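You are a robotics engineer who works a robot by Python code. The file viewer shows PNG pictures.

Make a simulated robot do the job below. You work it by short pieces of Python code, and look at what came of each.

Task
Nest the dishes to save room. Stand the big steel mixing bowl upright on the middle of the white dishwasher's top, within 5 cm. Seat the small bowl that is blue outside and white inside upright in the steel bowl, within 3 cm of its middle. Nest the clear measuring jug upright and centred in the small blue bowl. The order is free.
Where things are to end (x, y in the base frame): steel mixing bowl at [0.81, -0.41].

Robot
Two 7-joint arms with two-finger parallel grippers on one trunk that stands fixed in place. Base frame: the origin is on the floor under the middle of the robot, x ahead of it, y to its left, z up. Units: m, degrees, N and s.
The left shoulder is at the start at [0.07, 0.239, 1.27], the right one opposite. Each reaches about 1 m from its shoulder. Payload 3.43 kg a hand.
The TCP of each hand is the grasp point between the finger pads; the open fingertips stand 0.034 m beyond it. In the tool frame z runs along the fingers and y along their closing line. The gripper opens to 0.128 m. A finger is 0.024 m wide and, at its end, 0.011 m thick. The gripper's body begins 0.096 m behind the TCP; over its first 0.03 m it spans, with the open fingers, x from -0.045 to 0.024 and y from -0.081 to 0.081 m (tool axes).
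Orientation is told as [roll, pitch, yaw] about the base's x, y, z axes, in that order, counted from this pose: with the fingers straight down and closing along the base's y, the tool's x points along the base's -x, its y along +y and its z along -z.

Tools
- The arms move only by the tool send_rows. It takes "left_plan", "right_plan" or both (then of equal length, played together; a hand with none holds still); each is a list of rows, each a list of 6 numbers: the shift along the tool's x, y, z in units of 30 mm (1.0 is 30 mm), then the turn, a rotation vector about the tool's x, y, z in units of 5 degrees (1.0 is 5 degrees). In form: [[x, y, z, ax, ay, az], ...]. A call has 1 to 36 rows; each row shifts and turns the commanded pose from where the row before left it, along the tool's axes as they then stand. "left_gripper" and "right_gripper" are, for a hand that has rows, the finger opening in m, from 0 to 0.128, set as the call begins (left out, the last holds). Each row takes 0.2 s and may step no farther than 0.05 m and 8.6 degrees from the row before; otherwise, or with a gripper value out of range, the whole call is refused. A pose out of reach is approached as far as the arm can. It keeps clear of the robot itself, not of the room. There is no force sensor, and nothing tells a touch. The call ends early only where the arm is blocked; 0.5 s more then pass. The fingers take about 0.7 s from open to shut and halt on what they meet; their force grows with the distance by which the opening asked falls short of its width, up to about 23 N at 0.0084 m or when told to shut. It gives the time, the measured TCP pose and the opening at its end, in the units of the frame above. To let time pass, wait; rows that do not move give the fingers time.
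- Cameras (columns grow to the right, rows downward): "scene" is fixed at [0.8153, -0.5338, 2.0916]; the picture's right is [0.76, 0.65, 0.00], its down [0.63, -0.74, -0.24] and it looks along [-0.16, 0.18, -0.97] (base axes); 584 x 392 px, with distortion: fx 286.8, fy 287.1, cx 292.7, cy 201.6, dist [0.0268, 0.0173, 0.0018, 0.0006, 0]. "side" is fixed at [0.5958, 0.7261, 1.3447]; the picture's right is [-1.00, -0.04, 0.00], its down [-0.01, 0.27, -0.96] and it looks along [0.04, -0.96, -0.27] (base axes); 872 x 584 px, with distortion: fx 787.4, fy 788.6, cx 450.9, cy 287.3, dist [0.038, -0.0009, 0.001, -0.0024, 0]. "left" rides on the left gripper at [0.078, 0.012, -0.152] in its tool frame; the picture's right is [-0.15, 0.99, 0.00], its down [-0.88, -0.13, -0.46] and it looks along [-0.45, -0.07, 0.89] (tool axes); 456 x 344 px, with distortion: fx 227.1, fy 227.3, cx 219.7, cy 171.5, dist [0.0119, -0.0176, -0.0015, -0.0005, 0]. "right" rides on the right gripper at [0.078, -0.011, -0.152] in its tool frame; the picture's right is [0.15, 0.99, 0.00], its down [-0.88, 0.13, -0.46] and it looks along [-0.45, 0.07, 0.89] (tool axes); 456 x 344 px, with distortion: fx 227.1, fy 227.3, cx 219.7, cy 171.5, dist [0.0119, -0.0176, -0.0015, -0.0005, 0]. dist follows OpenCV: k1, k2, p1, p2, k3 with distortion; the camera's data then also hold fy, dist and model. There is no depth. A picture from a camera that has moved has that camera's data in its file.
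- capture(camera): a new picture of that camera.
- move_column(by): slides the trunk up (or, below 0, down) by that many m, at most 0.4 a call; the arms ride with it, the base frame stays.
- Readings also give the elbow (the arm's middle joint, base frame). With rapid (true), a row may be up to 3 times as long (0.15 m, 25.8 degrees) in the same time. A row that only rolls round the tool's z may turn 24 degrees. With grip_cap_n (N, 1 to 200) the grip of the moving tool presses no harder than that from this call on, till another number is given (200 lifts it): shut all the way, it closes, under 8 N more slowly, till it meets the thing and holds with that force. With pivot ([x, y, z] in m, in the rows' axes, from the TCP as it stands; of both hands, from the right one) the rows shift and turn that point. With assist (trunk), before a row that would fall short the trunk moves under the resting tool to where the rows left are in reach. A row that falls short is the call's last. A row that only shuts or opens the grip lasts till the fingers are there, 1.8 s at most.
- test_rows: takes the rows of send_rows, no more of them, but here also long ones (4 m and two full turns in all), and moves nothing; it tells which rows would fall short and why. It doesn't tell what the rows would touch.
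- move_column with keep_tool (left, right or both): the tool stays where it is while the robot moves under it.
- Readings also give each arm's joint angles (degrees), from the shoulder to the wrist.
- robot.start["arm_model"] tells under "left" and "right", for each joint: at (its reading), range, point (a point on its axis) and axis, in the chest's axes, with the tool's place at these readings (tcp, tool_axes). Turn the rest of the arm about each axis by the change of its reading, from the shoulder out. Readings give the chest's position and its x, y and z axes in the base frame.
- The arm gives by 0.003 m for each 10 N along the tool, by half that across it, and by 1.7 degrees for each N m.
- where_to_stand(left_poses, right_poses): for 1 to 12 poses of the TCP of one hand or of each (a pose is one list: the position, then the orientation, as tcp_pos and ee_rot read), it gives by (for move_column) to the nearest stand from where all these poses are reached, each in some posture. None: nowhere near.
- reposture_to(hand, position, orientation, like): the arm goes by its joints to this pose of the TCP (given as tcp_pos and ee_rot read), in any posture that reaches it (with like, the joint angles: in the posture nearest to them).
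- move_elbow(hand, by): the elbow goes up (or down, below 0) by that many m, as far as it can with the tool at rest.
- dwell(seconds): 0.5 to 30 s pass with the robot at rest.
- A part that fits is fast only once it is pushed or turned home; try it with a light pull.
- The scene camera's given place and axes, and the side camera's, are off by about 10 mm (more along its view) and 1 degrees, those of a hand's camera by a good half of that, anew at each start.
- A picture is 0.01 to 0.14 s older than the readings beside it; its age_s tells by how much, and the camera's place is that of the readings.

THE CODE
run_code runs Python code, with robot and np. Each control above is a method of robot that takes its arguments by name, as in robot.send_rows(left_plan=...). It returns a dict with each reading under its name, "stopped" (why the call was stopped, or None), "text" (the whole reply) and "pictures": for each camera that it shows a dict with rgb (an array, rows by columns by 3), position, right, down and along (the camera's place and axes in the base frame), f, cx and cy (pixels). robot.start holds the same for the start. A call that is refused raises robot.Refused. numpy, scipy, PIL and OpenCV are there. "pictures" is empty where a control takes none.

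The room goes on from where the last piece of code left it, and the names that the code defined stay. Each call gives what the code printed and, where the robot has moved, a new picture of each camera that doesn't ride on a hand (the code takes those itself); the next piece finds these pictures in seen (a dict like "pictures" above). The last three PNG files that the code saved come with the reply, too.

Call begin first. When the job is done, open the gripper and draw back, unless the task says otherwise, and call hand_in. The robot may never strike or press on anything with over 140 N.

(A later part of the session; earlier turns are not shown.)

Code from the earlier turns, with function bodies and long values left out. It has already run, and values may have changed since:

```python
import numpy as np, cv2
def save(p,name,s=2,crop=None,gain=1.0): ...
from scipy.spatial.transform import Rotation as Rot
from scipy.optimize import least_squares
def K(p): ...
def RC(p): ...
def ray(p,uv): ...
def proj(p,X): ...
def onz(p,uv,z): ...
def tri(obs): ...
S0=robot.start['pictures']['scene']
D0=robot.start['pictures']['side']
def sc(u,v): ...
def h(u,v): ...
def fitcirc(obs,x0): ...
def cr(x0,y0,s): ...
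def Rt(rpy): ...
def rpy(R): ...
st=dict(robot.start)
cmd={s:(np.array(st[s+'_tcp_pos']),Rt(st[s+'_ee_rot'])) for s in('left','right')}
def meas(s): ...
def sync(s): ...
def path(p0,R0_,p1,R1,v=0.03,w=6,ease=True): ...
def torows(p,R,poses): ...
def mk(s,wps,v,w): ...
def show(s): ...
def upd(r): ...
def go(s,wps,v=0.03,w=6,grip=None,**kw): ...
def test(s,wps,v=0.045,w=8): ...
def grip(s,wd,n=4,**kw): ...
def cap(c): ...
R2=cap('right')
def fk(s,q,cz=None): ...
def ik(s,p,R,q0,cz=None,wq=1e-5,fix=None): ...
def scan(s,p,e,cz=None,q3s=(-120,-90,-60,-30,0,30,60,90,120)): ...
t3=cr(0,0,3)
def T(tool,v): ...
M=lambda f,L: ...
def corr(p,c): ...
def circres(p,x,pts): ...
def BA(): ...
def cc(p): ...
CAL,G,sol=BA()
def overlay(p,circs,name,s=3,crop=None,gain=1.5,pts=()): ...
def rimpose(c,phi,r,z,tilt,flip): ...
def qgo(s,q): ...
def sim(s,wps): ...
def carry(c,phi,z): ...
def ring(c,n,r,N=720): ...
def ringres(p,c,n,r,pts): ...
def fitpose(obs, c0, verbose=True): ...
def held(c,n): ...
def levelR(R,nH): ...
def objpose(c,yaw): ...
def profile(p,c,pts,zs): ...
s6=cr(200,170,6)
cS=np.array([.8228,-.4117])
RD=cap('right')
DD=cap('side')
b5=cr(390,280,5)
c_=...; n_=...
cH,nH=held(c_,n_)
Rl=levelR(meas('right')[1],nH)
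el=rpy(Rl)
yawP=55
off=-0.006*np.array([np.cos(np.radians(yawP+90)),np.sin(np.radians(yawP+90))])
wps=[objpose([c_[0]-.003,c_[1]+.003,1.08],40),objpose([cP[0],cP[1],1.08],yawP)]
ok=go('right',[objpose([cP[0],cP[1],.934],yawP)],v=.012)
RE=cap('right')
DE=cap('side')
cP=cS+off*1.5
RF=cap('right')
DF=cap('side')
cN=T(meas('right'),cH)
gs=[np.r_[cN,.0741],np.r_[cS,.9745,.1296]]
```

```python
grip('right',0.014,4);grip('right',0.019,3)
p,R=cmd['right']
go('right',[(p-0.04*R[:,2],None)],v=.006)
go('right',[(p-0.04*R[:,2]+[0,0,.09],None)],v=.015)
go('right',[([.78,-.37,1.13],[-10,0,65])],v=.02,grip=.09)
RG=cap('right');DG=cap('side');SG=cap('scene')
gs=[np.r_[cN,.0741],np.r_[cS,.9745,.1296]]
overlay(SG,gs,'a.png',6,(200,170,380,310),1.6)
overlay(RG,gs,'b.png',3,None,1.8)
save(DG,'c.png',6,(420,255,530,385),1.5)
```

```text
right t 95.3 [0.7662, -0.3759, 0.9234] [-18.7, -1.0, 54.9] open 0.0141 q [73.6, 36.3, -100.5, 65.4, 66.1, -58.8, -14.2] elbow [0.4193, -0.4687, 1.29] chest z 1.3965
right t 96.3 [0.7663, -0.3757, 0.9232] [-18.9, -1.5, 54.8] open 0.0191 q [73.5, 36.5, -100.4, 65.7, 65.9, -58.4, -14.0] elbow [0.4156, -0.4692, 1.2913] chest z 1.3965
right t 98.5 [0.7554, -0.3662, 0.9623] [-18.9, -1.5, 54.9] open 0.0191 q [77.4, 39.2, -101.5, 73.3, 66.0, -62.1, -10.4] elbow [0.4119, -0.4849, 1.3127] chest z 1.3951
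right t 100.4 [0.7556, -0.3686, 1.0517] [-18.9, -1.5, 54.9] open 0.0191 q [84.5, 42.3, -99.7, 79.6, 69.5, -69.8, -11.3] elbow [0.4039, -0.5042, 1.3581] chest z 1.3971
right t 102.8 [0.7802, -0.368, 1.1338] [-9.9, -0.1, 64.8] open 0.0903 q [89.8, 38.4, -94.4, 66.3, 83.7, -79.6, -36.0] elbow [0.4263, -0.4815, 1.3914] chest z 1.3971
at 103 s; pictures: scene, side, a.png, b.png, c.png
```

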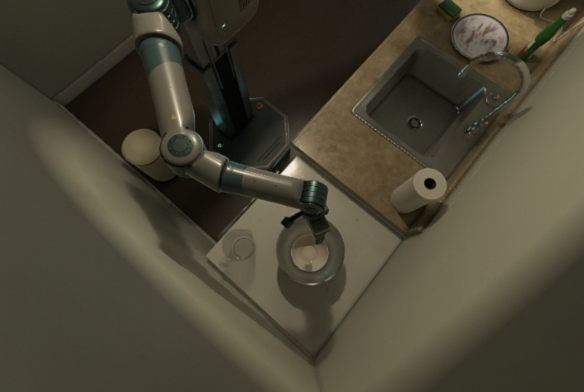

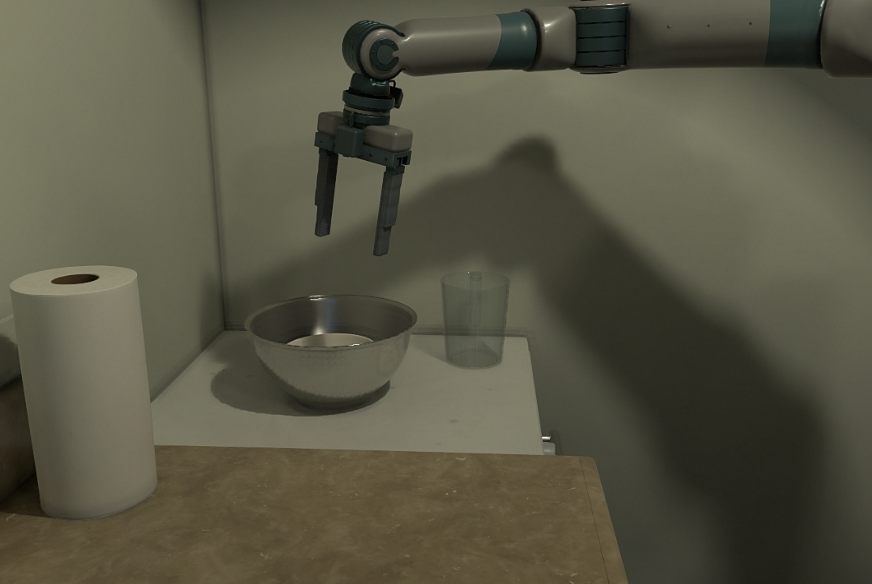

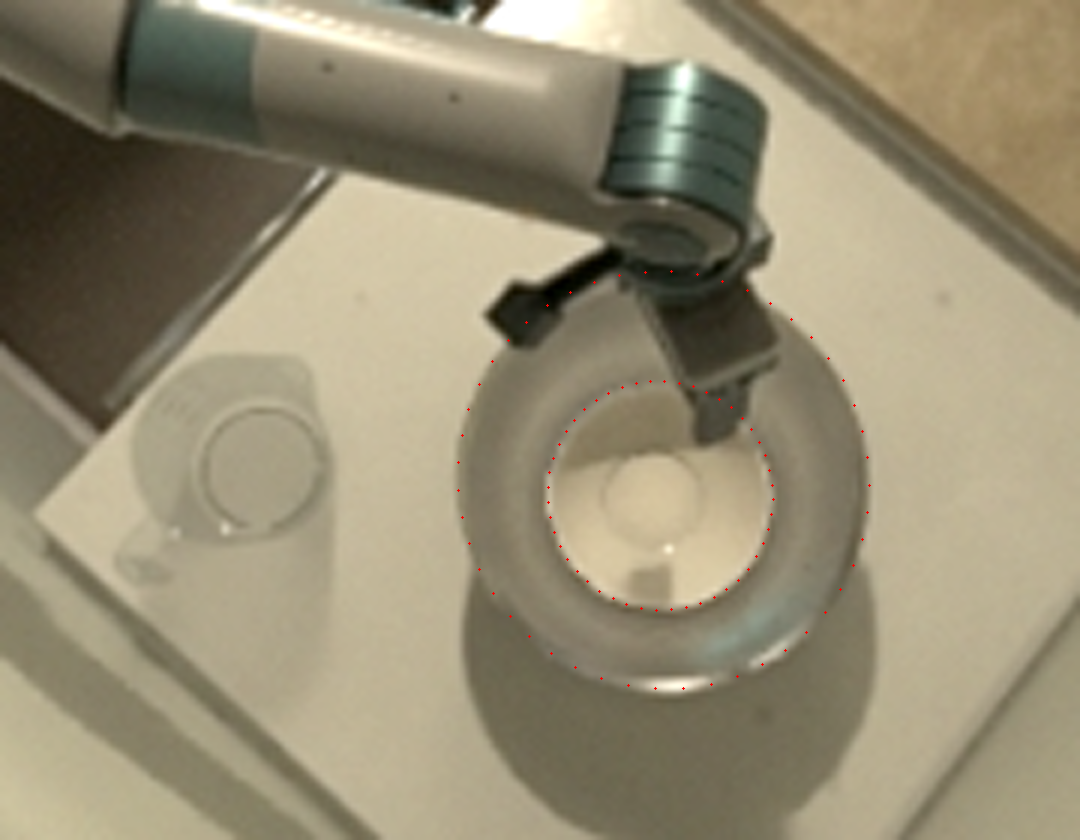

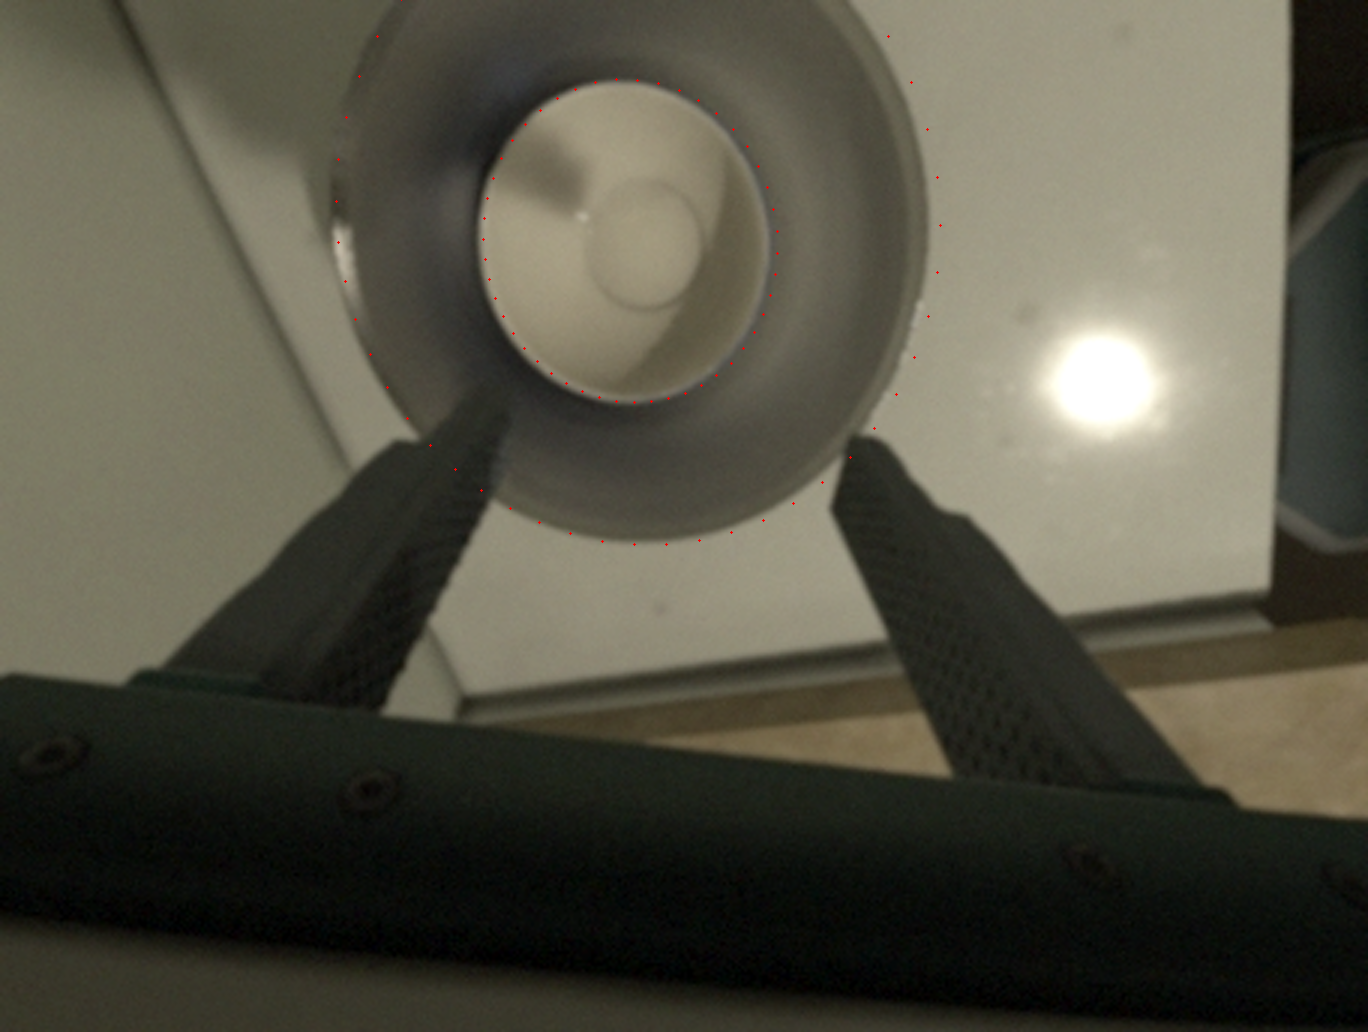

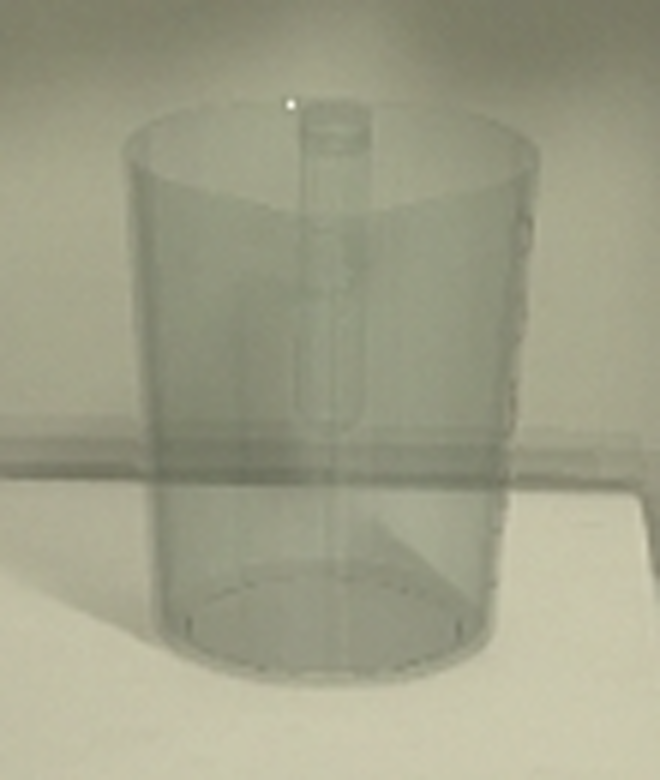

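```python
cB,nB=fitpose([(RG,0,.0741,M(t3,[(478,235),(515,130),(620,78),(725,125),(771,245),(730,355),(625,403),(520,350)])),
(RG,-.056,.0344,M(t3,[(586,243),(645,177),(703,245),(645,309)])),
(SG,0,.0741,M(s6,[(547,495),(660,382),(772,495),(660,610),(580,575),(740,575)])),
(DG,0,.0741,[(330,333.7),(300,338.5),(362,337)])],cN)
j6=cr(420,255,6)
def fitc(obs,x0,fixz=None):
    def f(x):
        r=[circres(cc(p),x,pts) for p,pts in obs]
        if fixz is not None:r.append([(x[2]-fixz)*2000])
        return np.concatenate(r)
    s=least_squares(f,x0,x_scale=.01);print(s.x.round(4),s.fun.round(1));return s.x
jr=fitc([(DG,M(j6,[(125,158),(200,110),(330,95),(470,110),(541,160),(190,190),(470,192)])),(SG,M(s6,[(133,455),(160,385),(230,353),(325,465),(230,545),(160,520)])),(R2,M(t3,[(426,60),(745,70),(450,170),(720,170)]))],G['jr'])
jb=fitc([(DG,M(j6,[(157,628),(220,673),(325,688),(430,673),(494,628)])),(SG,M(s6,[(192,465),(262,398)]))],G['jb'],.853)
print('handle tip',onz(cc(SG),s6(122,578),.98),onz(cc(SG),s6(122,578),.95),'handle bottom',[onz(cc(DG),j6(328,437),z).round(3) for z in(.89,.90,.91)])
cj=np.array([.608,-.577])
def jugpose(c,phi,z,tilt,lean,r=.056):
    p,e=rimpose(c,phi,r,z,tilt,False);R=Rt(e)@Rot.from_rotvec([0,np.radians(lean),0]).as_matrix();return p,R
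q=np.array(st['right_joint angles'])
for phi,lean in[(180,0),(140,0),(140,20),(150,25),(180,25)]:
    for z in(.985,1.14):
        p,R=jugpose(cj,phi,z,4,lean)
        for q3 in(-100,-120,-135):
            qq,er=ik('right',p,R,q,fix=(2,q3));P=fk('right',qq)[2];print(phi,lean,z,qq.round(),'el',P[3].round(3),'wr',P[5].round(2),round(er,3))
```

```text
centre [ 0.8322 -0.419   0.9219] n [ 0.003 -0.012  1.   ] tilt 0.7 res [-0.4  0.1 -0.1 -0.1  0.2  0.3 -0.7 -0.7  0.3 -0.7  0.2  0.1 -0.4 -0.4
  0.4  0.6  0.2  0.9 -0.1  0.4  0.3  0.  -0. ]
[ 0.6088 -0.5755  0.9963  0.0592] [-0.4  0.4 -0.4 -0.6 -0.6 -0.3  0.2 -0.2 -0.1  0.2 -0.1 -0.  -0.3  1.1
 -0.2 -1.   0.8]
[ 0.6084 -0.5747  0.8529  0.05  ] [ 0.3 -0.5 -0.6  0.   0.1 -0.5  0.8 -0.3]
handle tip [ 0.60968845 -0.67762805  0.98      ] [ 0.60392462 -0.68179918  0.95      ] handle bottom [array([ 0.609, -0.634,  0.89 ]), array([ 0.609, -0.605,  0.9  ]), array([ 0.608, -0.575,  0.91 ])]
180 0 0.985 [  76.   71. -100.   87.   85.  -63.  -73.] el [ 0.23  -0.634  1.354] wr [ 0.54 -0.58  1.22] 0.0
180 0 0.985 [  91.   70. -120.   87.   91.  -57.  -73.] el [ 0.245 -0.63   1.384] wr [ 0.54 -0.58  1.22] 0.0
180 0 0.985 [ 100.   67. -135.   87.   96.  -51.  -73.] el [ 0.259 -0.623  1.41 ] wr [ 0.54 -0.58  1.22] 0.0
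180 0 1.14 [  95.   76. -100.   93.   90.  -81.  -73.] el [ 0.206 -0.645  1.405] wr [ 0.54 -0.58  1.38] 0.0
180 0 1.14 [ 111.   74. -120.   93.   94.  -76.  -73.] el [ 0.209 -0.643  1.433] wr [ 0.54 -0.58  1.38] 0.0
180 0 1.14 [ 121.   72. -135.   93.   98.  -71.  -73.] el [ 0.214 -0.638  1.459] wr [ 0.54 -0.58  1.38] 0.0
140 0 0.985 [  77.   68. -100.   90.   81.  -66.  -25.] el [ 0.254 -0.623  1.35 ] wr [ 0.55 -0.53  1.22] 0.0
140 0 0.985 [  91.   66. -120.   90.   86.  -59.  -24.] el [ 0.27  -0.618  1.385] wr [ 0.55 -0.53  1.22] 0.0
140 0 0.985 [ 100.   63. -135.   90.   92.  -53.  -24.] el [ 0.287 -0.608  1.414] wr [ 0.55 -0.53  1.22] 0.0
140 0 1.14 [  95.   72. -100.   96.   87.  -83.  -26.] el [ 0.233 -0.635  1.407] wr [ 0.55 -0.53  1.38] 0.0
140 0 1.14 [ 110.   70. -120.   96.   92.  -76.  -26.] el [ 0.237 -0.631  1.441] wr [ 0.55 -0.53  1.38] 0.0
140 0 1.14 [ 120.   67. -135.   96.   96.  -71.  -26.] el [ 0.242 -0.624  1.472] wr [ 0.55 -0.53  1.38] 0.0
140 20 0.985 [  77.   58. -100.   84.   74.  -85.  -19.] el [ 0.315 -0.585  1.334] wr [ 0.61 -0.47  1.21] 0.0
140 20 0.985 [  89.   56. -120.   84.   82.  -77.  -17.] el [ 0.334 -0.576  1.377] wr [ 0.61 -0.47  1.21] 0.0
140 20 0.985 [  97.   52. -135.   84.   88.  -69.  -16.] el [ 0.352 -0.561  1.411] wr [ 0.61 -0.47  1.21] 0.0
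140 20 1.14 [  93.   62. -100.   91.   80. -100.  -21.] el [ 0.297 -0.602  1.404] wr [ 0.61 -0.47  1.36] 0.0
140 20 1.14 [ 106.   60. -120.   91.   87.  -91.  -20.] el [ 0.304 -0.595  1.449] wr [ 0.61 -0.47  1.36] 0.0
140 20 1.14 [ 115.   56. -135.   91.   93.  -84.  -20.] el [ 0.312 -0.581  1.487] wr [ 0.61 -0.47  1.36] 0.0
150 25 0.985 [  76.   58. -100.   87.   68.  -88.  -25.] el [ 0.314 -0.585  1.33 ] wr [ 0.6  -0.46  1.2 ] 0.0
150 25 0.985 [  88.   56. -120.   87.   76.  -79.  -22.] el [ 0.334 -0.576  1.374] wr [ 0.6  -0.46  1.2 ] 0.0
150 25 0.985 [  97.   52. -135.   87.   82.  -72.  -21.] el [ 0.353 -0.561  1.408] wr [ 0.6  -0.46  1.2 ] 0.0
150 25 1.14 [  92.   62. -100.   94.   75. -102.  -28.] el [ 0.296 -0.603  1.401] wr [ 0.6  -0.46  1.35] 0.0
150 25 1.14 [ 106.   60. -120.   94.   82.  -94.  -26.] el [ 0.303 -0.595  1.447] wr [ 0.6  -0.46  1.35] 0.0
150 25 1.14 [ 115.   56. -135.   94.   87.  -86.  -25.] el [ 0.312 -0.582  1.485] wr [ 0.6  -0.46  1.35] 0.0
180 25 0.985 [  74.   66. -100.   97.   57.  -79.  -49.] el [ 0.263 -0.617  1.338] wr [ 0.54 -0.48  1.2 ] 0.0
180 25 0.985 [  88.   64. -120.   97.   61.  -72.  -45.] el [ 0.282 -0.611  1.376] wr [ 0.54 -0.48  1.2 ] 0.0
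180 25 0.985 [  98.   61. -135.   97.   65.  -66.  -41.] el [ 0.301 -0.6    1.407] wr [ 0.54 -0.48  1.2 ] 0.0
180 25 1.14 [  92.   71. -100.  104.   66.  -93.  -55.] el [ 0.24  -0.632  1.4  ] wr [ 0.54 -0.48  1.35] 0.0
180 25 1.14 [ 108.   69. -120.  104.   70.  -87.  -52.] el [ 0.246 -0.628  1.437] wr [ 0.54 -0.48  1.35] 0.0
180 25 1.14 [ 118.   66. -135.  104.   73.  -81.  -50.] el [ 0.254 -0.619  1.47 ] wr [ 0.54 -0.48  1.35] 0.0
at 103 s; pictures: none, as the robot has not moved
```

```python
def plane(p,a,b):
    q=cc(p);n=np.cross(ray(q,a),ray(q,b));n=n[:2]/np.linalg.norm(n[:2]);return n,n@q['position'][:2]
q=cc(D0);d1=ray(q,(216,200));d1b=ray(q,(203,20));print(d1[0]/d1[1],d1b[0]/d1b[1])
q2=cc(S0);d2=ray(q2,sc(594,1195));
for d1 in(d1,d1b):
    t=np.linalg.solve(np.c_[d1[:2],-d2[:2]],q2['position'][:2]-q['position'][:2]);print('corner',q['position']+d1*t[0])
# baseboard / wall foot seen in R2
print(onz(cc(R2),t3(1100,40),0),onz(cc(R2),t3(850,45),0))
pj,Rj=jugpose(cj,145,.978,4,13,.0565);zj=Rj[:,2];print(pj,rpy(Rj))
wps=[([.62,-.44,1.12],Rj),(pj-.09*zj,Rj),(pj,Rj),(pj+[0,0,.025],Rj),(pj+[0,.15,.05],Rj)]
test('right',wps);sim('right',wps)
```

```text
-0.3479258736197125 -0.34682982517052185
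corner [ 1.09469879 -0.71126782  1.1028454 ]
corner [ 1.09263623 -0.70987913  1.41901107]
[-0.11332104 -0.70068658  0.        ] [ 0.28026261 -0.70628396  0.        ]
[ 0.56171791 -0.54459293  0.978     ] [-4.10486135 12.9677799  54.07735696]
every row is in reach
[ 0.73 -0.39  1.13] [ 90.  43. -96.  75.  83. -84. -29.] el [ 0.4  -0.51  1.4 ] wr [ 0.71 -0.36  1.36] 0.0
[ 0.64 -0.43  1.12] [ 91.  52. -99.  88.  83. -91. -19.] el [ 0.36 -0.55  1.4 ] wr [ 0.65 -0.38  1.35] 0.0
[ 0.61 -0.45  1.11] [  91.   55. -100.   91.   82.  -92.  -18.] el [ 0.34 -0.57  1.4 ] wr [ 0.63 -0.4   1.34] 0.0
[ 0.58 -0.51  1.07] [  88.   62. -102.   93.   80.  -87.  -22.] el [ 0.3  -0.6   1.38] wr [ 0.59 -0.46  1.3 ] 0.0
[ 0.57 -0.53  1.05] [  86.   64. -103.   93.   78.  -84.  -23.] el [ 0.29 -0.61  1.38] wr [ 0.58 -0.48  1.28] 0.0
[ 0.56 -0.54  0.99] [  81.   63. -104.   89.   76.  -77.  -24.] el [ 0.29 -0.6   1.35] wr [ 0.58 -0.49  1.22] 0.0
[ 0.56 -0.54  1.  ] [  82.   63. -104.   89.   77.  -78.  -24.] el [ 0.29 -0.61  1.36] wr [ 0.58 -0.49  1.23] 0.0
[ 0.56 -0.49  1.01] [  82.   61. -104.   95.   76.  -81.  -17.] el [ 0.3  -0.6   1.36] wr [ 0.58 -0.44  1.24] 0.0
[ 0.56 -0.41  1.03] [  83.   55. -103.  101.   77.  -85.   -6.] el [ 0.34 -0.57  1.36] wr [ 0.58 -0.36  1.25] 0.0
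[ 0.56 -0.39  1.03] [  83.   54. -103.  102.   77.  -86.   -4.] el [ 0.35 -0.56  1.36] wr [ 0.58 -0.34  1.26] 0.0
at 103 s; pictures: scene, side
```

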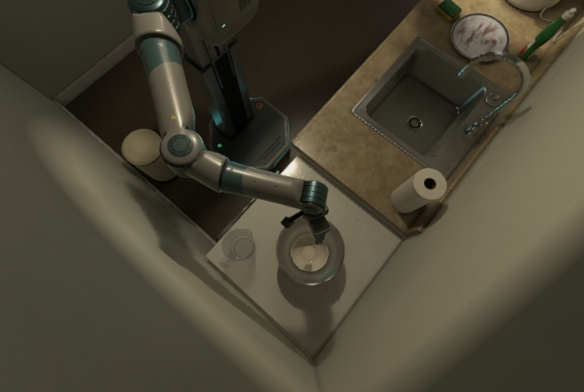

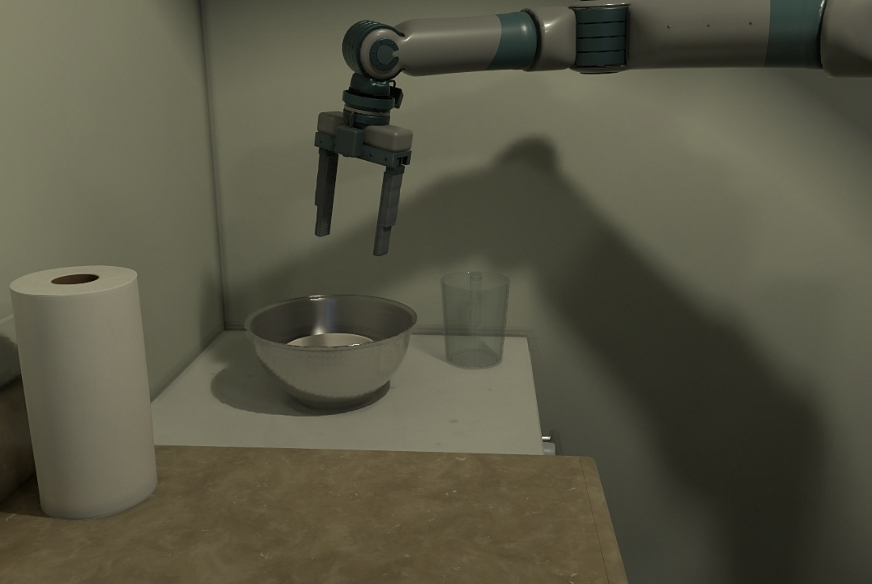

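```python
ok=go('right',[([.62,-.44,1.12],Rj)],v=.025,grip=.05)
r_=robot.move_elbow(hand='right',by=0.07);upd(r_);show('right')
SH=cap('scene');RH=cap('right');E=np.array(st['right_elbow'])
overlay(SH,[np.r_[E,.055],np.r_[E,.08]],'a.png',5,(60,40,260,240),1.6,[E]+[[x,-.711,E[2]] for x in np.arange(.1,.6,.03)])
overlay(RH,[jr,jb],'b.png',3,None,1.8,[pj])
```

```text
right t 105.2 [0.6202, -0.44, 1.1232] [-4.3, 12.9, 54.1] open 0.0501 q [91.4, 54.0, -98.3, 92.1, 82.8, -93.9, -16.4] elbow [0.3481, -0.5683, 1.3974] chest z 1.3932
right t 106.5 [0.6202, -0.4395, 1.1234] [-4.3, 12.9, 54.1] open 0.0501 q [107.8, 49.9, -124.6, 92.0, 93.3, -80.2, -15.9] elbow [0.3593, -0.5504, 1.4681] chest z 1.3949
at 107 s; pictures: scene, side, a.png, b.png
```

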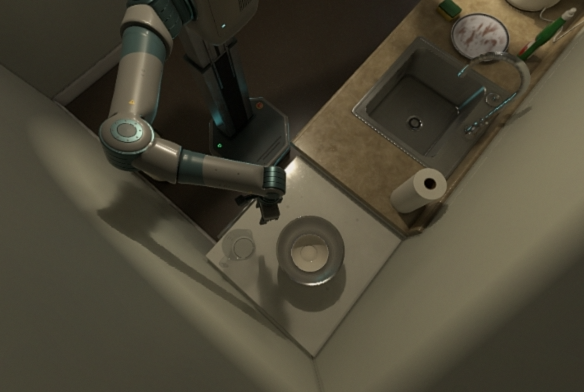

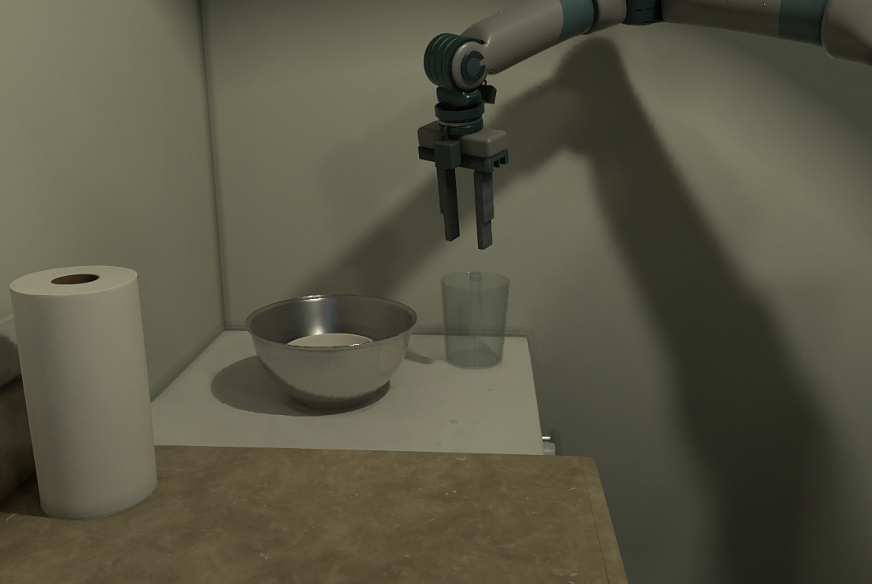

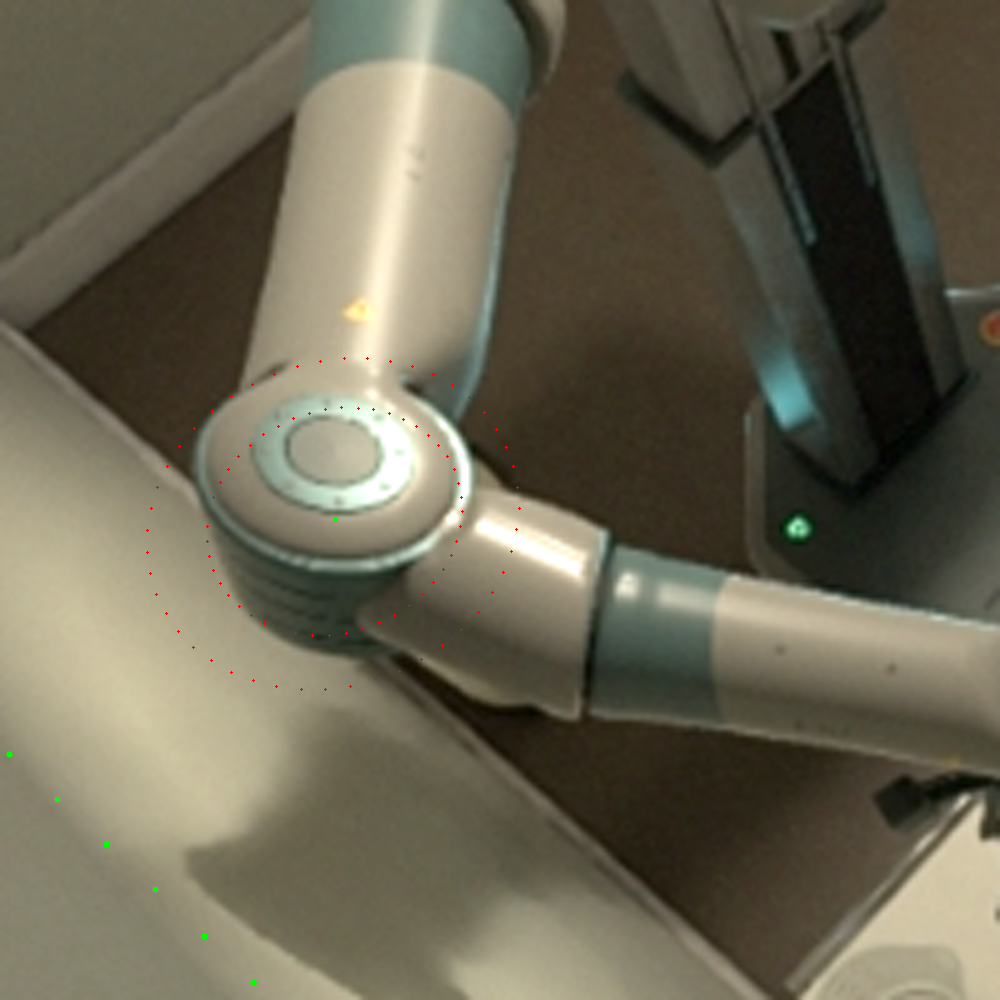

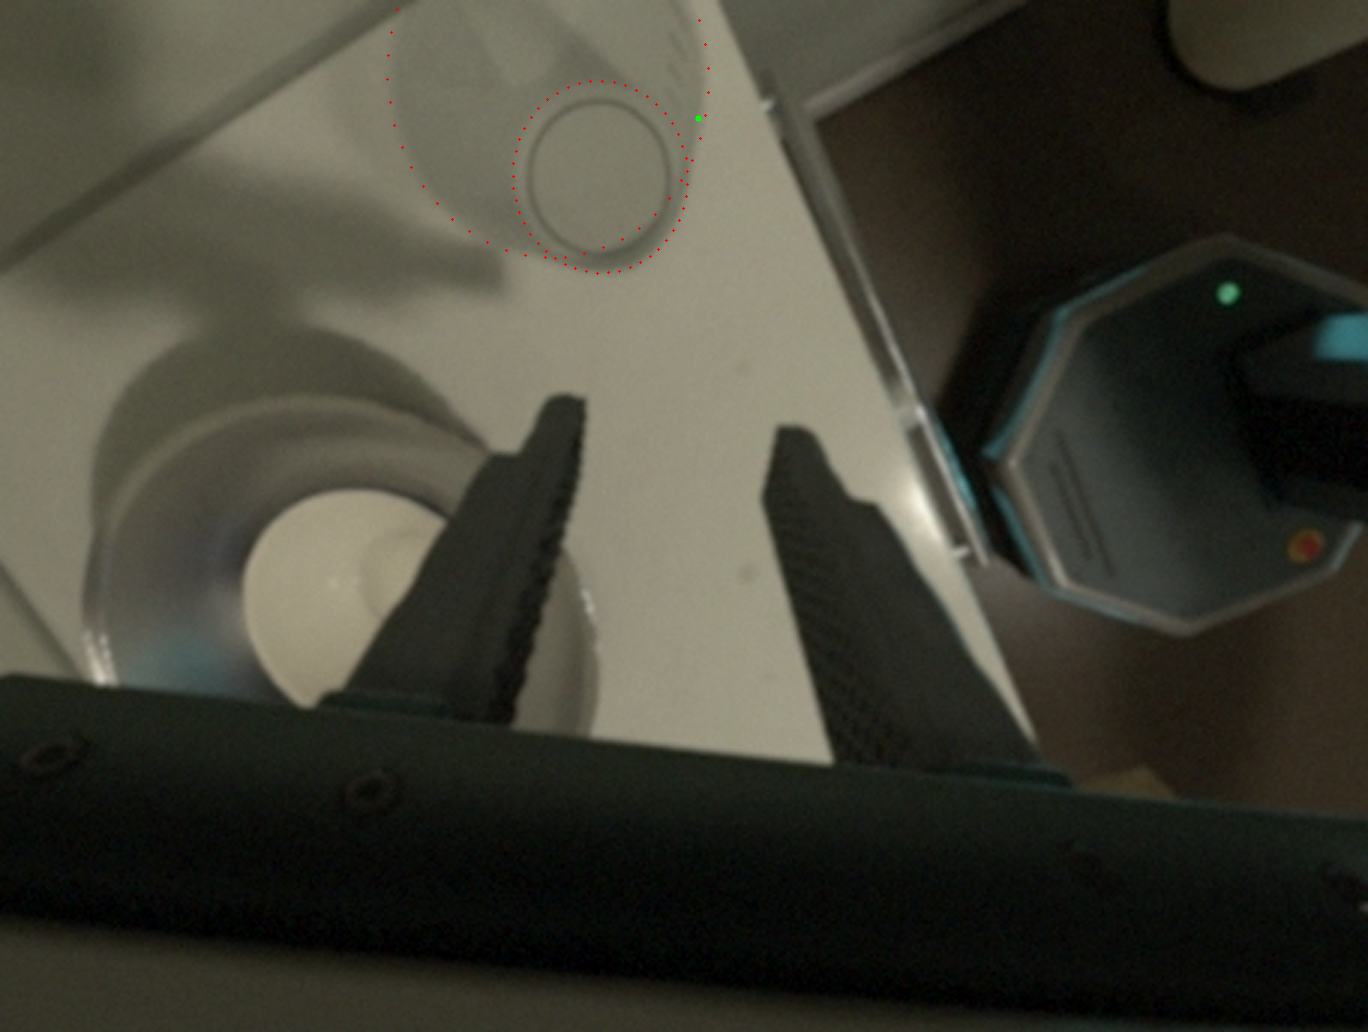

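```python
ok=go('right',[(pj-.10*zj+[0,.02,.005],Rj)],v=.015)
if ok and st['right_elbow'][1]>-.605: ok=go('right',[(pj-.075*zj,Rj)],v=.012)
RI=cap('right');DI=cap('side')
overlay(RI,[jr,jb],'a.png',3,None,1.8,[pj])
overlay(DI,[jr,jb],'b.png',4,(380,150,600,390),1.5,[pj])
```

```text
right t 109.1 [0.5699, -0.502, 1.0817] [-4.2, 12.7, 54.2] open 0.0501 q [104.2, 60.2, -123.4, 97.0, 86.2, -79.1, -18.3] elbow [0.306, -0.5982, 1.4338] chest z 1.3937
right t 110.7 [0.5676, -0.5262, 1.0528] [-4.2, 12.8, 54.1] open 0.0501 q [97.7, 61.9, -119.9, 93.9, 83.0, -76.9, -21.1] elbow [0.2957, -0.6045, 1.4193] chest z 1.4012
at 111 s; pictures: scene, side, a.png, b.png
```

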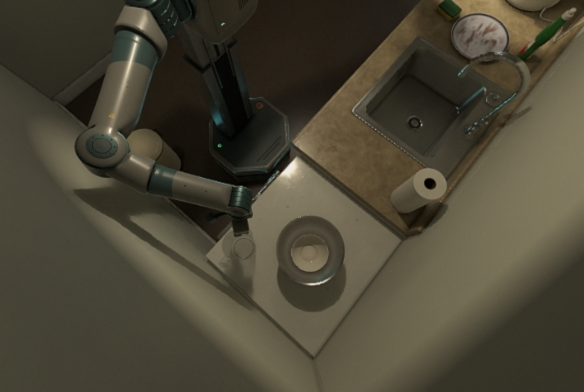

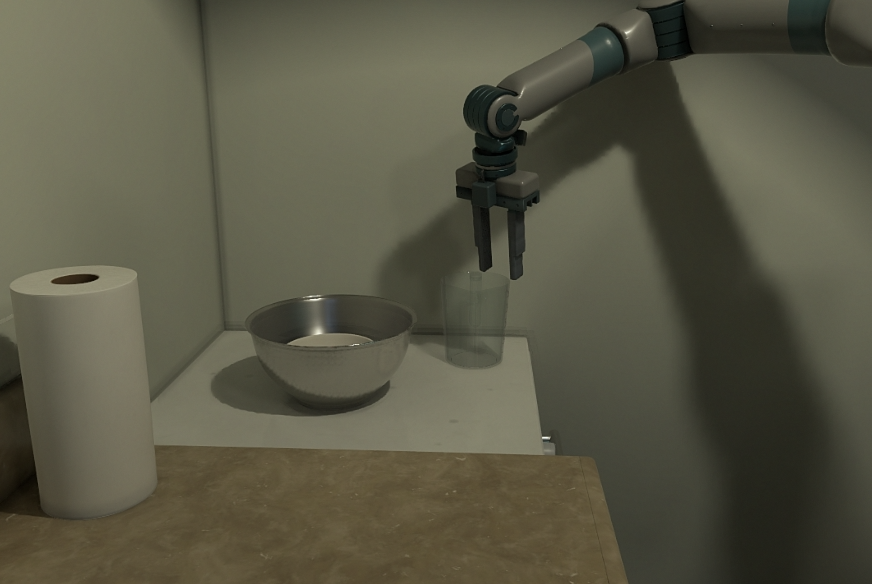

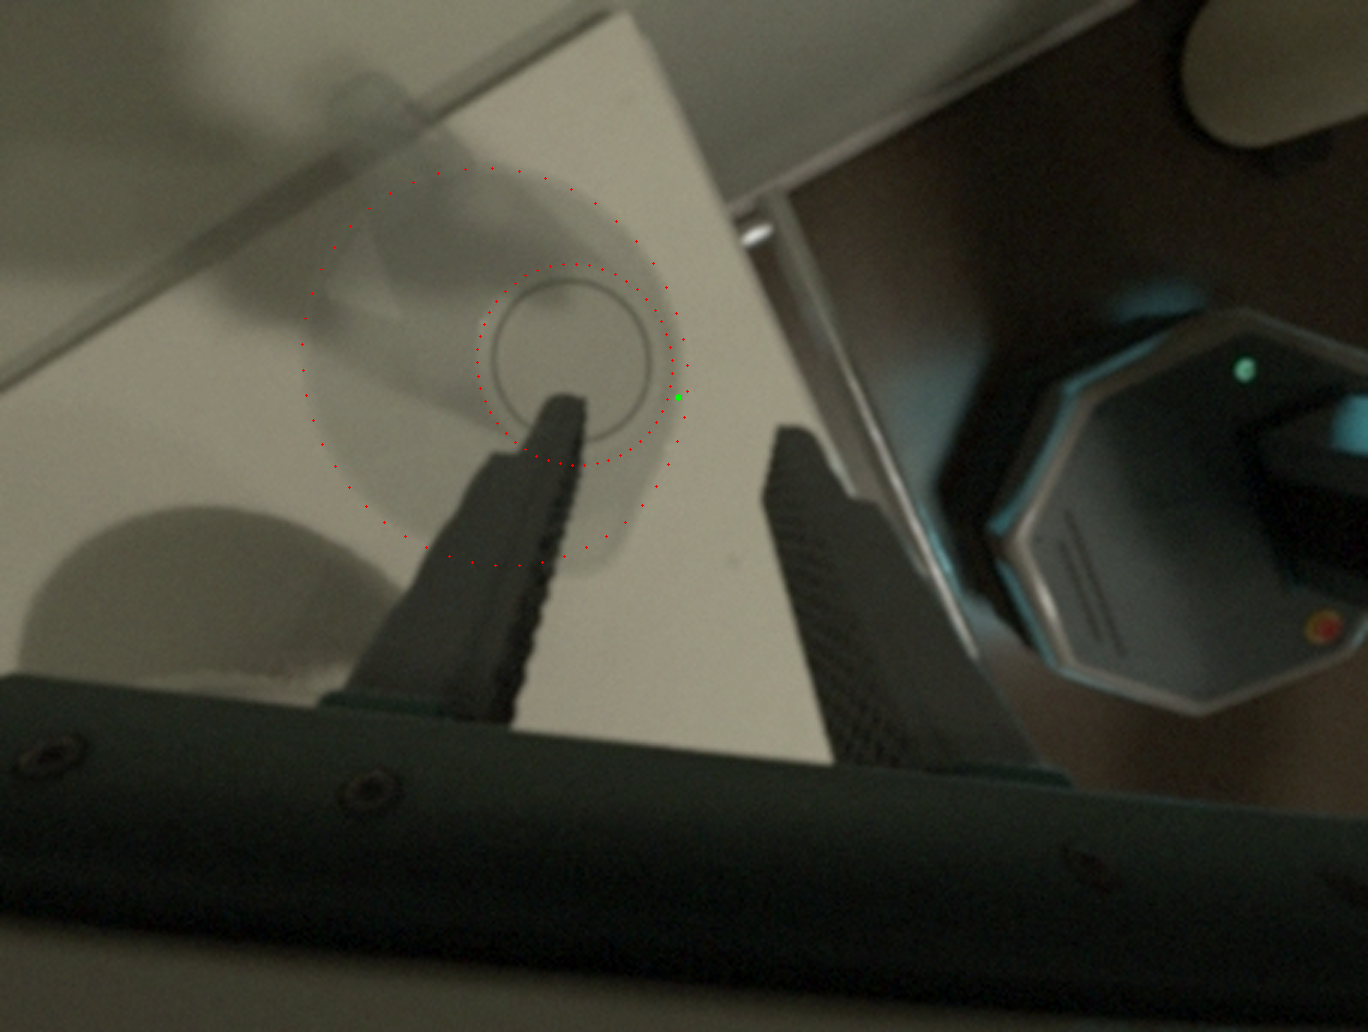

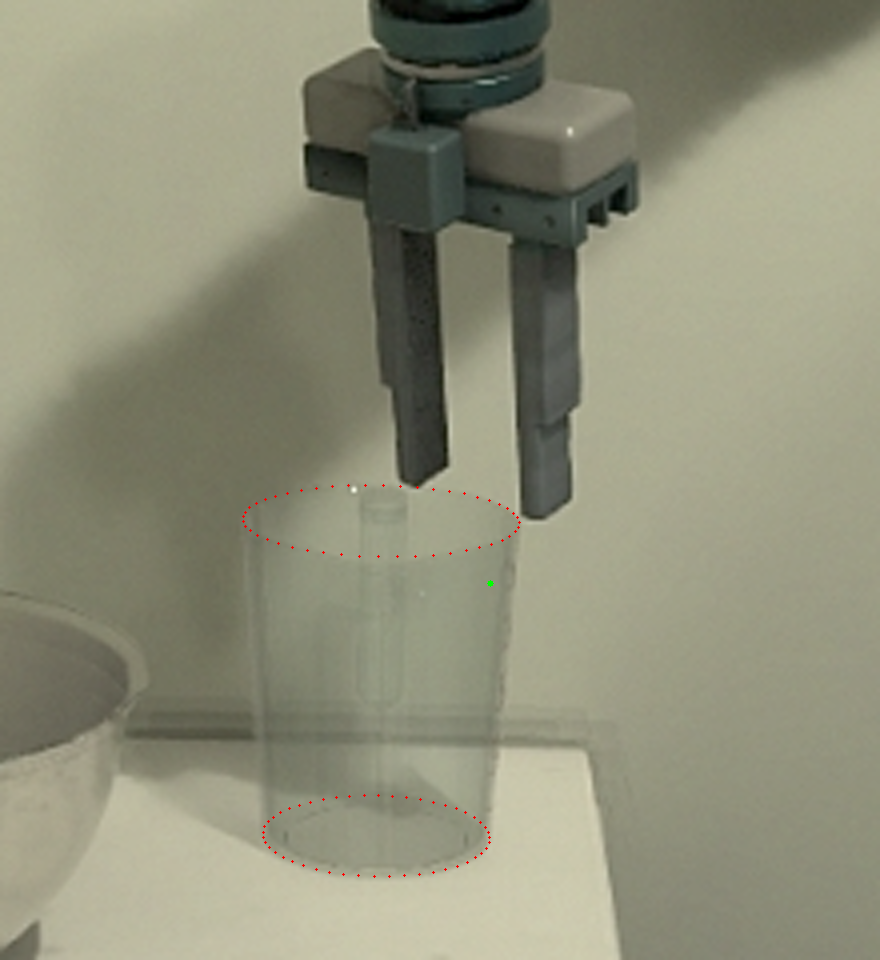

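```python
pj=pj+np.array([.0008,.0005,-.001])
ok=go('right',[(pj,Rj)],v=.011)
grip('right',0.016,3);grip('right',0.0,5)
g0=meas('right');DJ=cap('side')
go('right',[(pj+[0,.002,.012],Rj),(pj+[0,.02,.025],Rj)],v=.007)
RK=cap('right');DK=cap('side');dz=meas('right')[0]-g0[0];print(dz)
overlay(DJ,[jr,jb],'a.png',5,(400,220,560,390),1.5)
overlay(DK,[jr+np.r_[dz,0],jb+np.r_[dz,0]],'b.png',5,(400,220,560,390),1.5)
overlay(RK,[jr+np.r_[dz,0],np.r_[jb[:2]+dz[:2],.85+dz[2],.041]],'c.png',3,None,1.8)
```

```text
right t 112.9 [0.5634, -0.5431, 0.9794] [-4.1, 12.9, 54.2] open 0.0501 q [89.1, 60.6, -120.0, 88.8, 80.1, -69.1, -22.0] elbow [0.3056, -0.6006, 1.3812] chest z 1.401
right t 113.9 [0.5634, -0.5426, 0.9791] [-4.1, 12.9, 54.2] open 0.0161 q [89.1, 60.6, -120.0, 88.7, 80.2, -69.1, -22.0] elbow [0.3056, -0.6006, 1.3812] chest z 1.401
right t 115.3 [0.5632, -0.5427, 0.9792] [-4.0, 12.9, 54.2] open 0.005 q [89.1, 60.6, -120.0, 88.7, 80.2, -69.2, -22.1] elbow [0.3056, -0.6006, 1.3812] chest z 1.401
right t 117.6 [0.5615, -0.5231, 1.0032] [-4.2, 13.0, 54.2] open 0.005 q [93.3, 60.5, -121.2, 92.8, 81.0, -72.1, -19.1] elbow [0.3058, -0.5976, 1.3921] chest z 1.3979
[-0.0017  0.0196  0.024 ]
at 118 s; pictures: scene, side, a.png, b.png, c.png
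```

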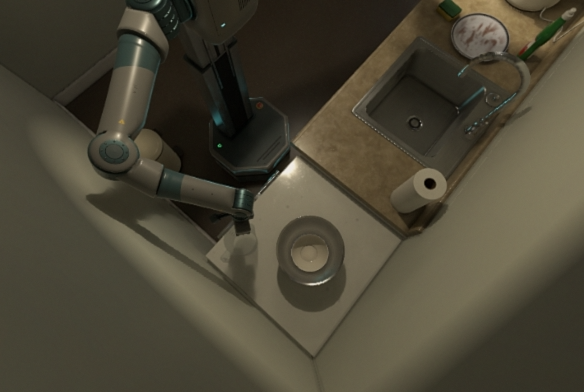

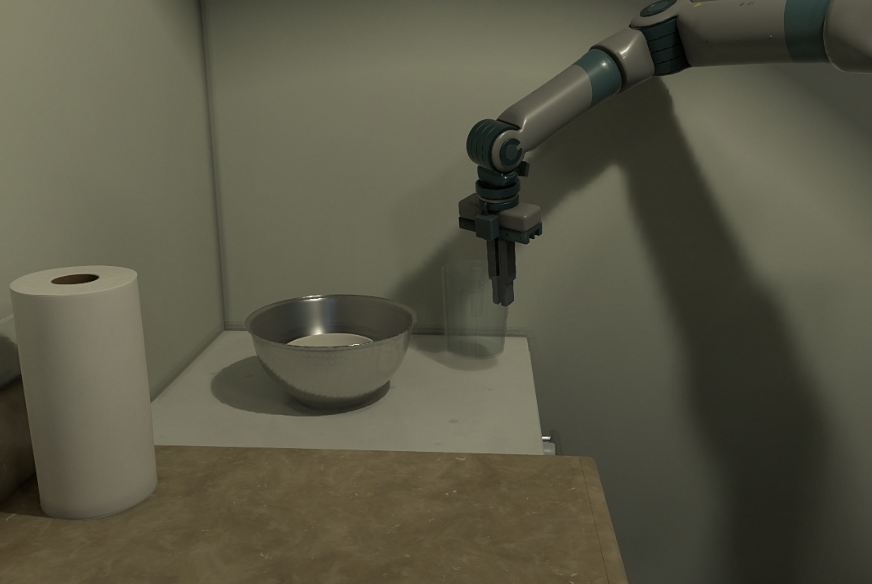

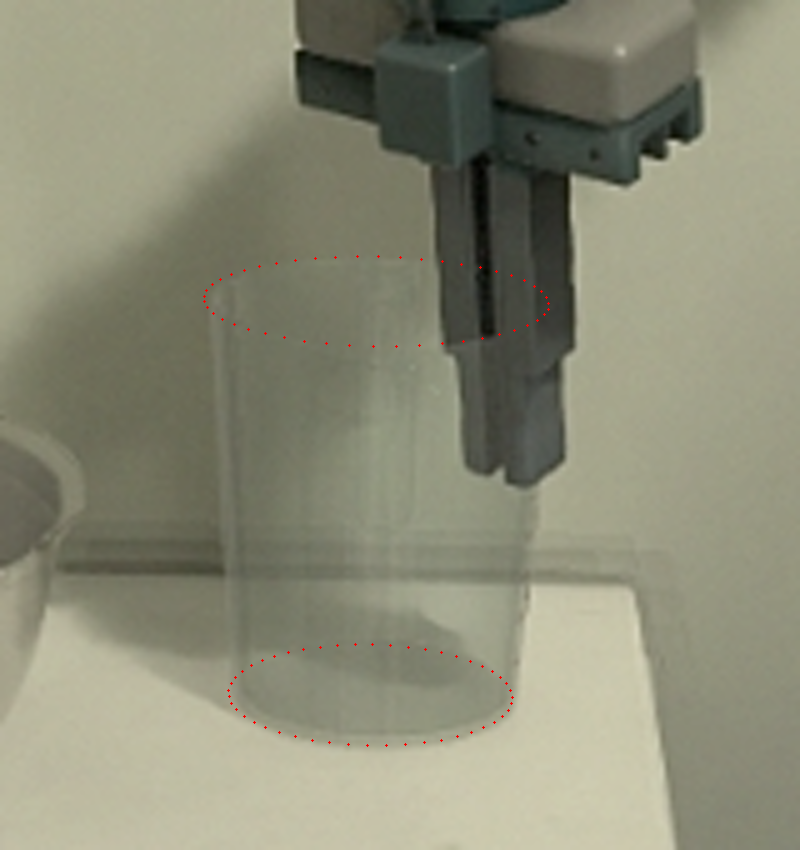

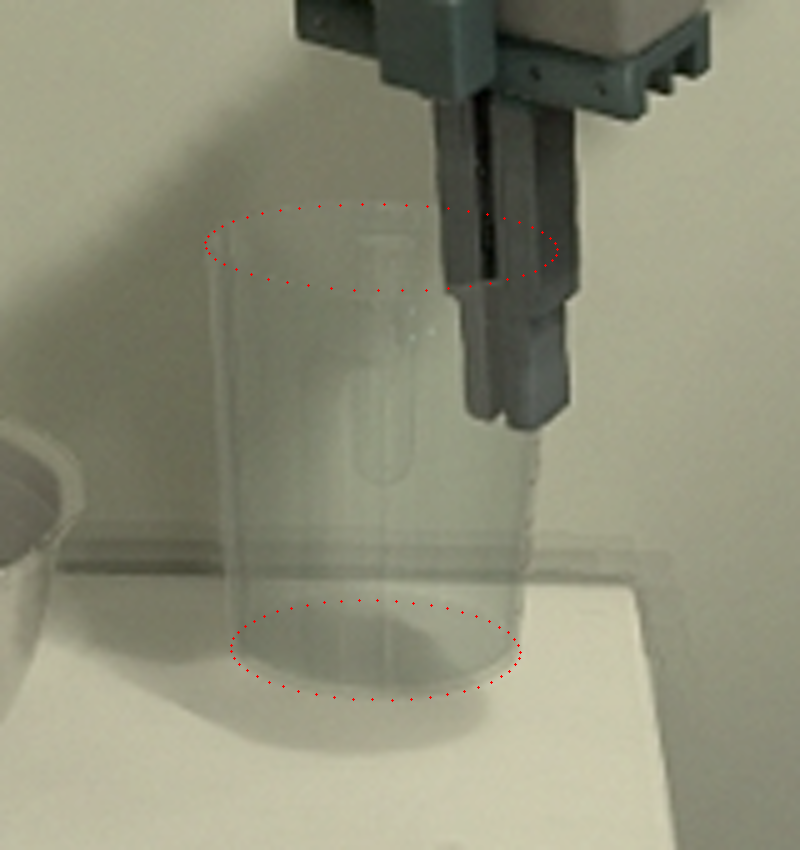

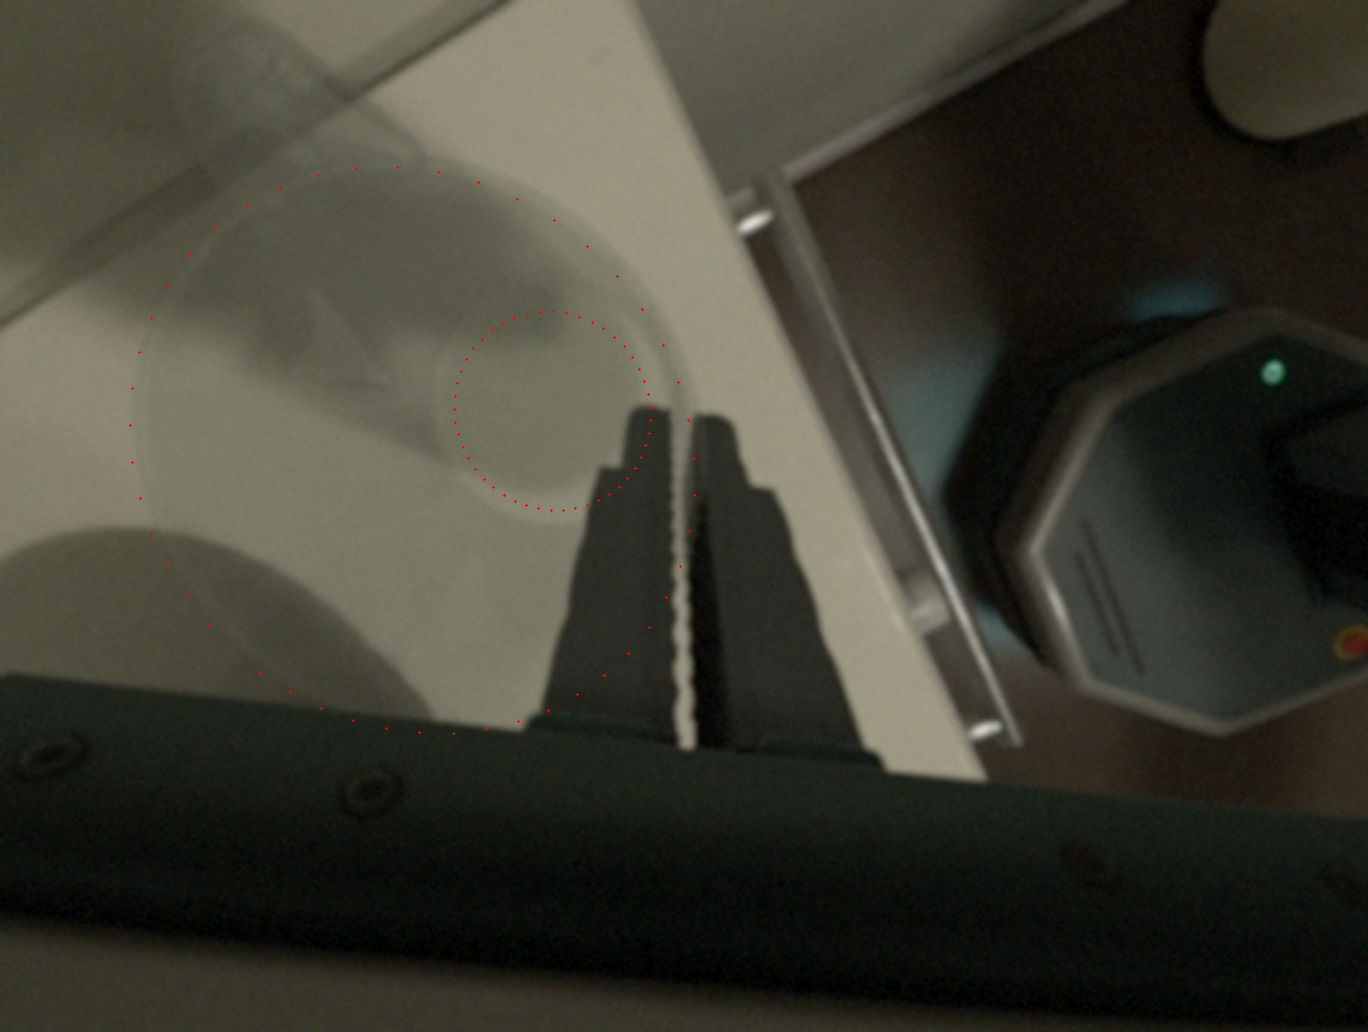

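```python
c_=np.r_[jr[:3]]+dz
cH,nH=held(c_,np.array([0,0,1.]));el=rpy(meas('right')[1]);print(cH,nH,el)
wps=[objpose([.605,-.40,1.07],el[2]),objpose([.62,-.28,1.17],el[2]),objpose([.66,-.22,1.17],el[2]+88)]
test('right',wps);sim('right',wps)
ok=go('right',wps[:1],v=.016)
if ok:ok=go('right',wps[1:2],v=.018)
if ok:ok=go('right',wps[2:],v=.016,w=5)
DL=cap('side');SL=cap('scene');RL=cap('right');cN=T(meas('right'),cH);print(cN)
overlay(DL,[np.r_[cN,.0592],np.r_[cN-[0,0,.1434],.05]],'a.png',5,(310,160,510,370),1.5)
```

```text
[ 0.00376999 -0.05723137 -0.0125191 ] [ 0.22495105 -0.07136111 -0.97175337] [-4.2 13.  54.2]
every row is in reach
[ 0.56 -0.47  1.02] [  94.   57. -120.   97.   82.  -75.  -13.] el [ 0.33 -0.58  1.4 ] wr [ 0.58 -0.42  1.25] 0.0
[ 0.56 -0.38  1.05] [  96.   51. -119.  103.   84.  -79.   -1.] el [ 0.36 -0.55  1.41] wr [ 0.58 -0.33  1.28] 0.0
[ 0.56 -0.35  1.06] [  97.   48. -118.  105.   85.  -81.    2.] el [ 0.38 -0.54  1.42] wr [ 0.58 -0.3   1.29] 0.0
[ 0.57 -0.29  1.12] [ 101.   41. -114.  105.   91.  -85.    7.] el [ 0.4  -0.5   1.45] wr [ 0.59 -0.23  1.35] 0.0
[ 0.57 -0.25  1.15] [ 103.   37. -112.  104.   95.  -88.   10.] el [ 0.42 -0.47  1.47] wr [ 0.59 -0.19  1.38] 0.0
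[ 0.58 -0.25  1.15] [ 104.   37. -112.  106.   92.  -87.   -4.] el [ 0.42 -0.48  1.47] wr [ 0.59 -0.19  1.38] 0.0
[ 0.6  -0.26  1.15] [ 104.   39. -113.  108.   86.  -83.  -31.] el [ 0.41 -0.49  1.47] wr [ 0.58 -0.21  1.38] 0.0
[ 0.62 -0.26  1.15] [ 104.   42. -113.  109.   82.  -77.  -61.] el [ 0.4  -0.51  1.47] wr [ 0.57 -0.23  1.38] 0.0
[ 0.63 -0.26  1.15] [ 104.   44. -113.  108.   82.  -73.  -77.] el [ 0.39 -0.52  1.47] wr [ 0.57 -0.25  1.38] 0.0
right t 120.6 [0.5596, -0.3658, 1.0536] [-4.1, 13.0, 54.1] open 0.005 q [98.2, 49.9, -118.2, 106.1, 84.9, -80.5, 1.6] elbow [0.3695, -0.5496, 1.4118] chest z 1.3859
right t 123.9 [0.5742, -0.2456, 1.1545] [-4.2, 13.0, 54.1] open 0.005 q [103.9, 37.7, -110.7, 106.0, 95.7, -89.0, 11.0] elbow [0.4223, -0.4772, 1.4646] chest z 1.3918
right t 128.5 [0.6248, -0.2633, 1.155] [-4.1, 13.1, 142.0] open 0.005 q [103.9, 45.1, -110.0, 110.1, 81.6, -76.0, -76.6] elbow [0.3867, -0.5204, 1.4568] chest z 1.3891
[ 0.65932633 -0.21896902  1.17200198]
at 128 s; pictures: scene, side, a.png
```

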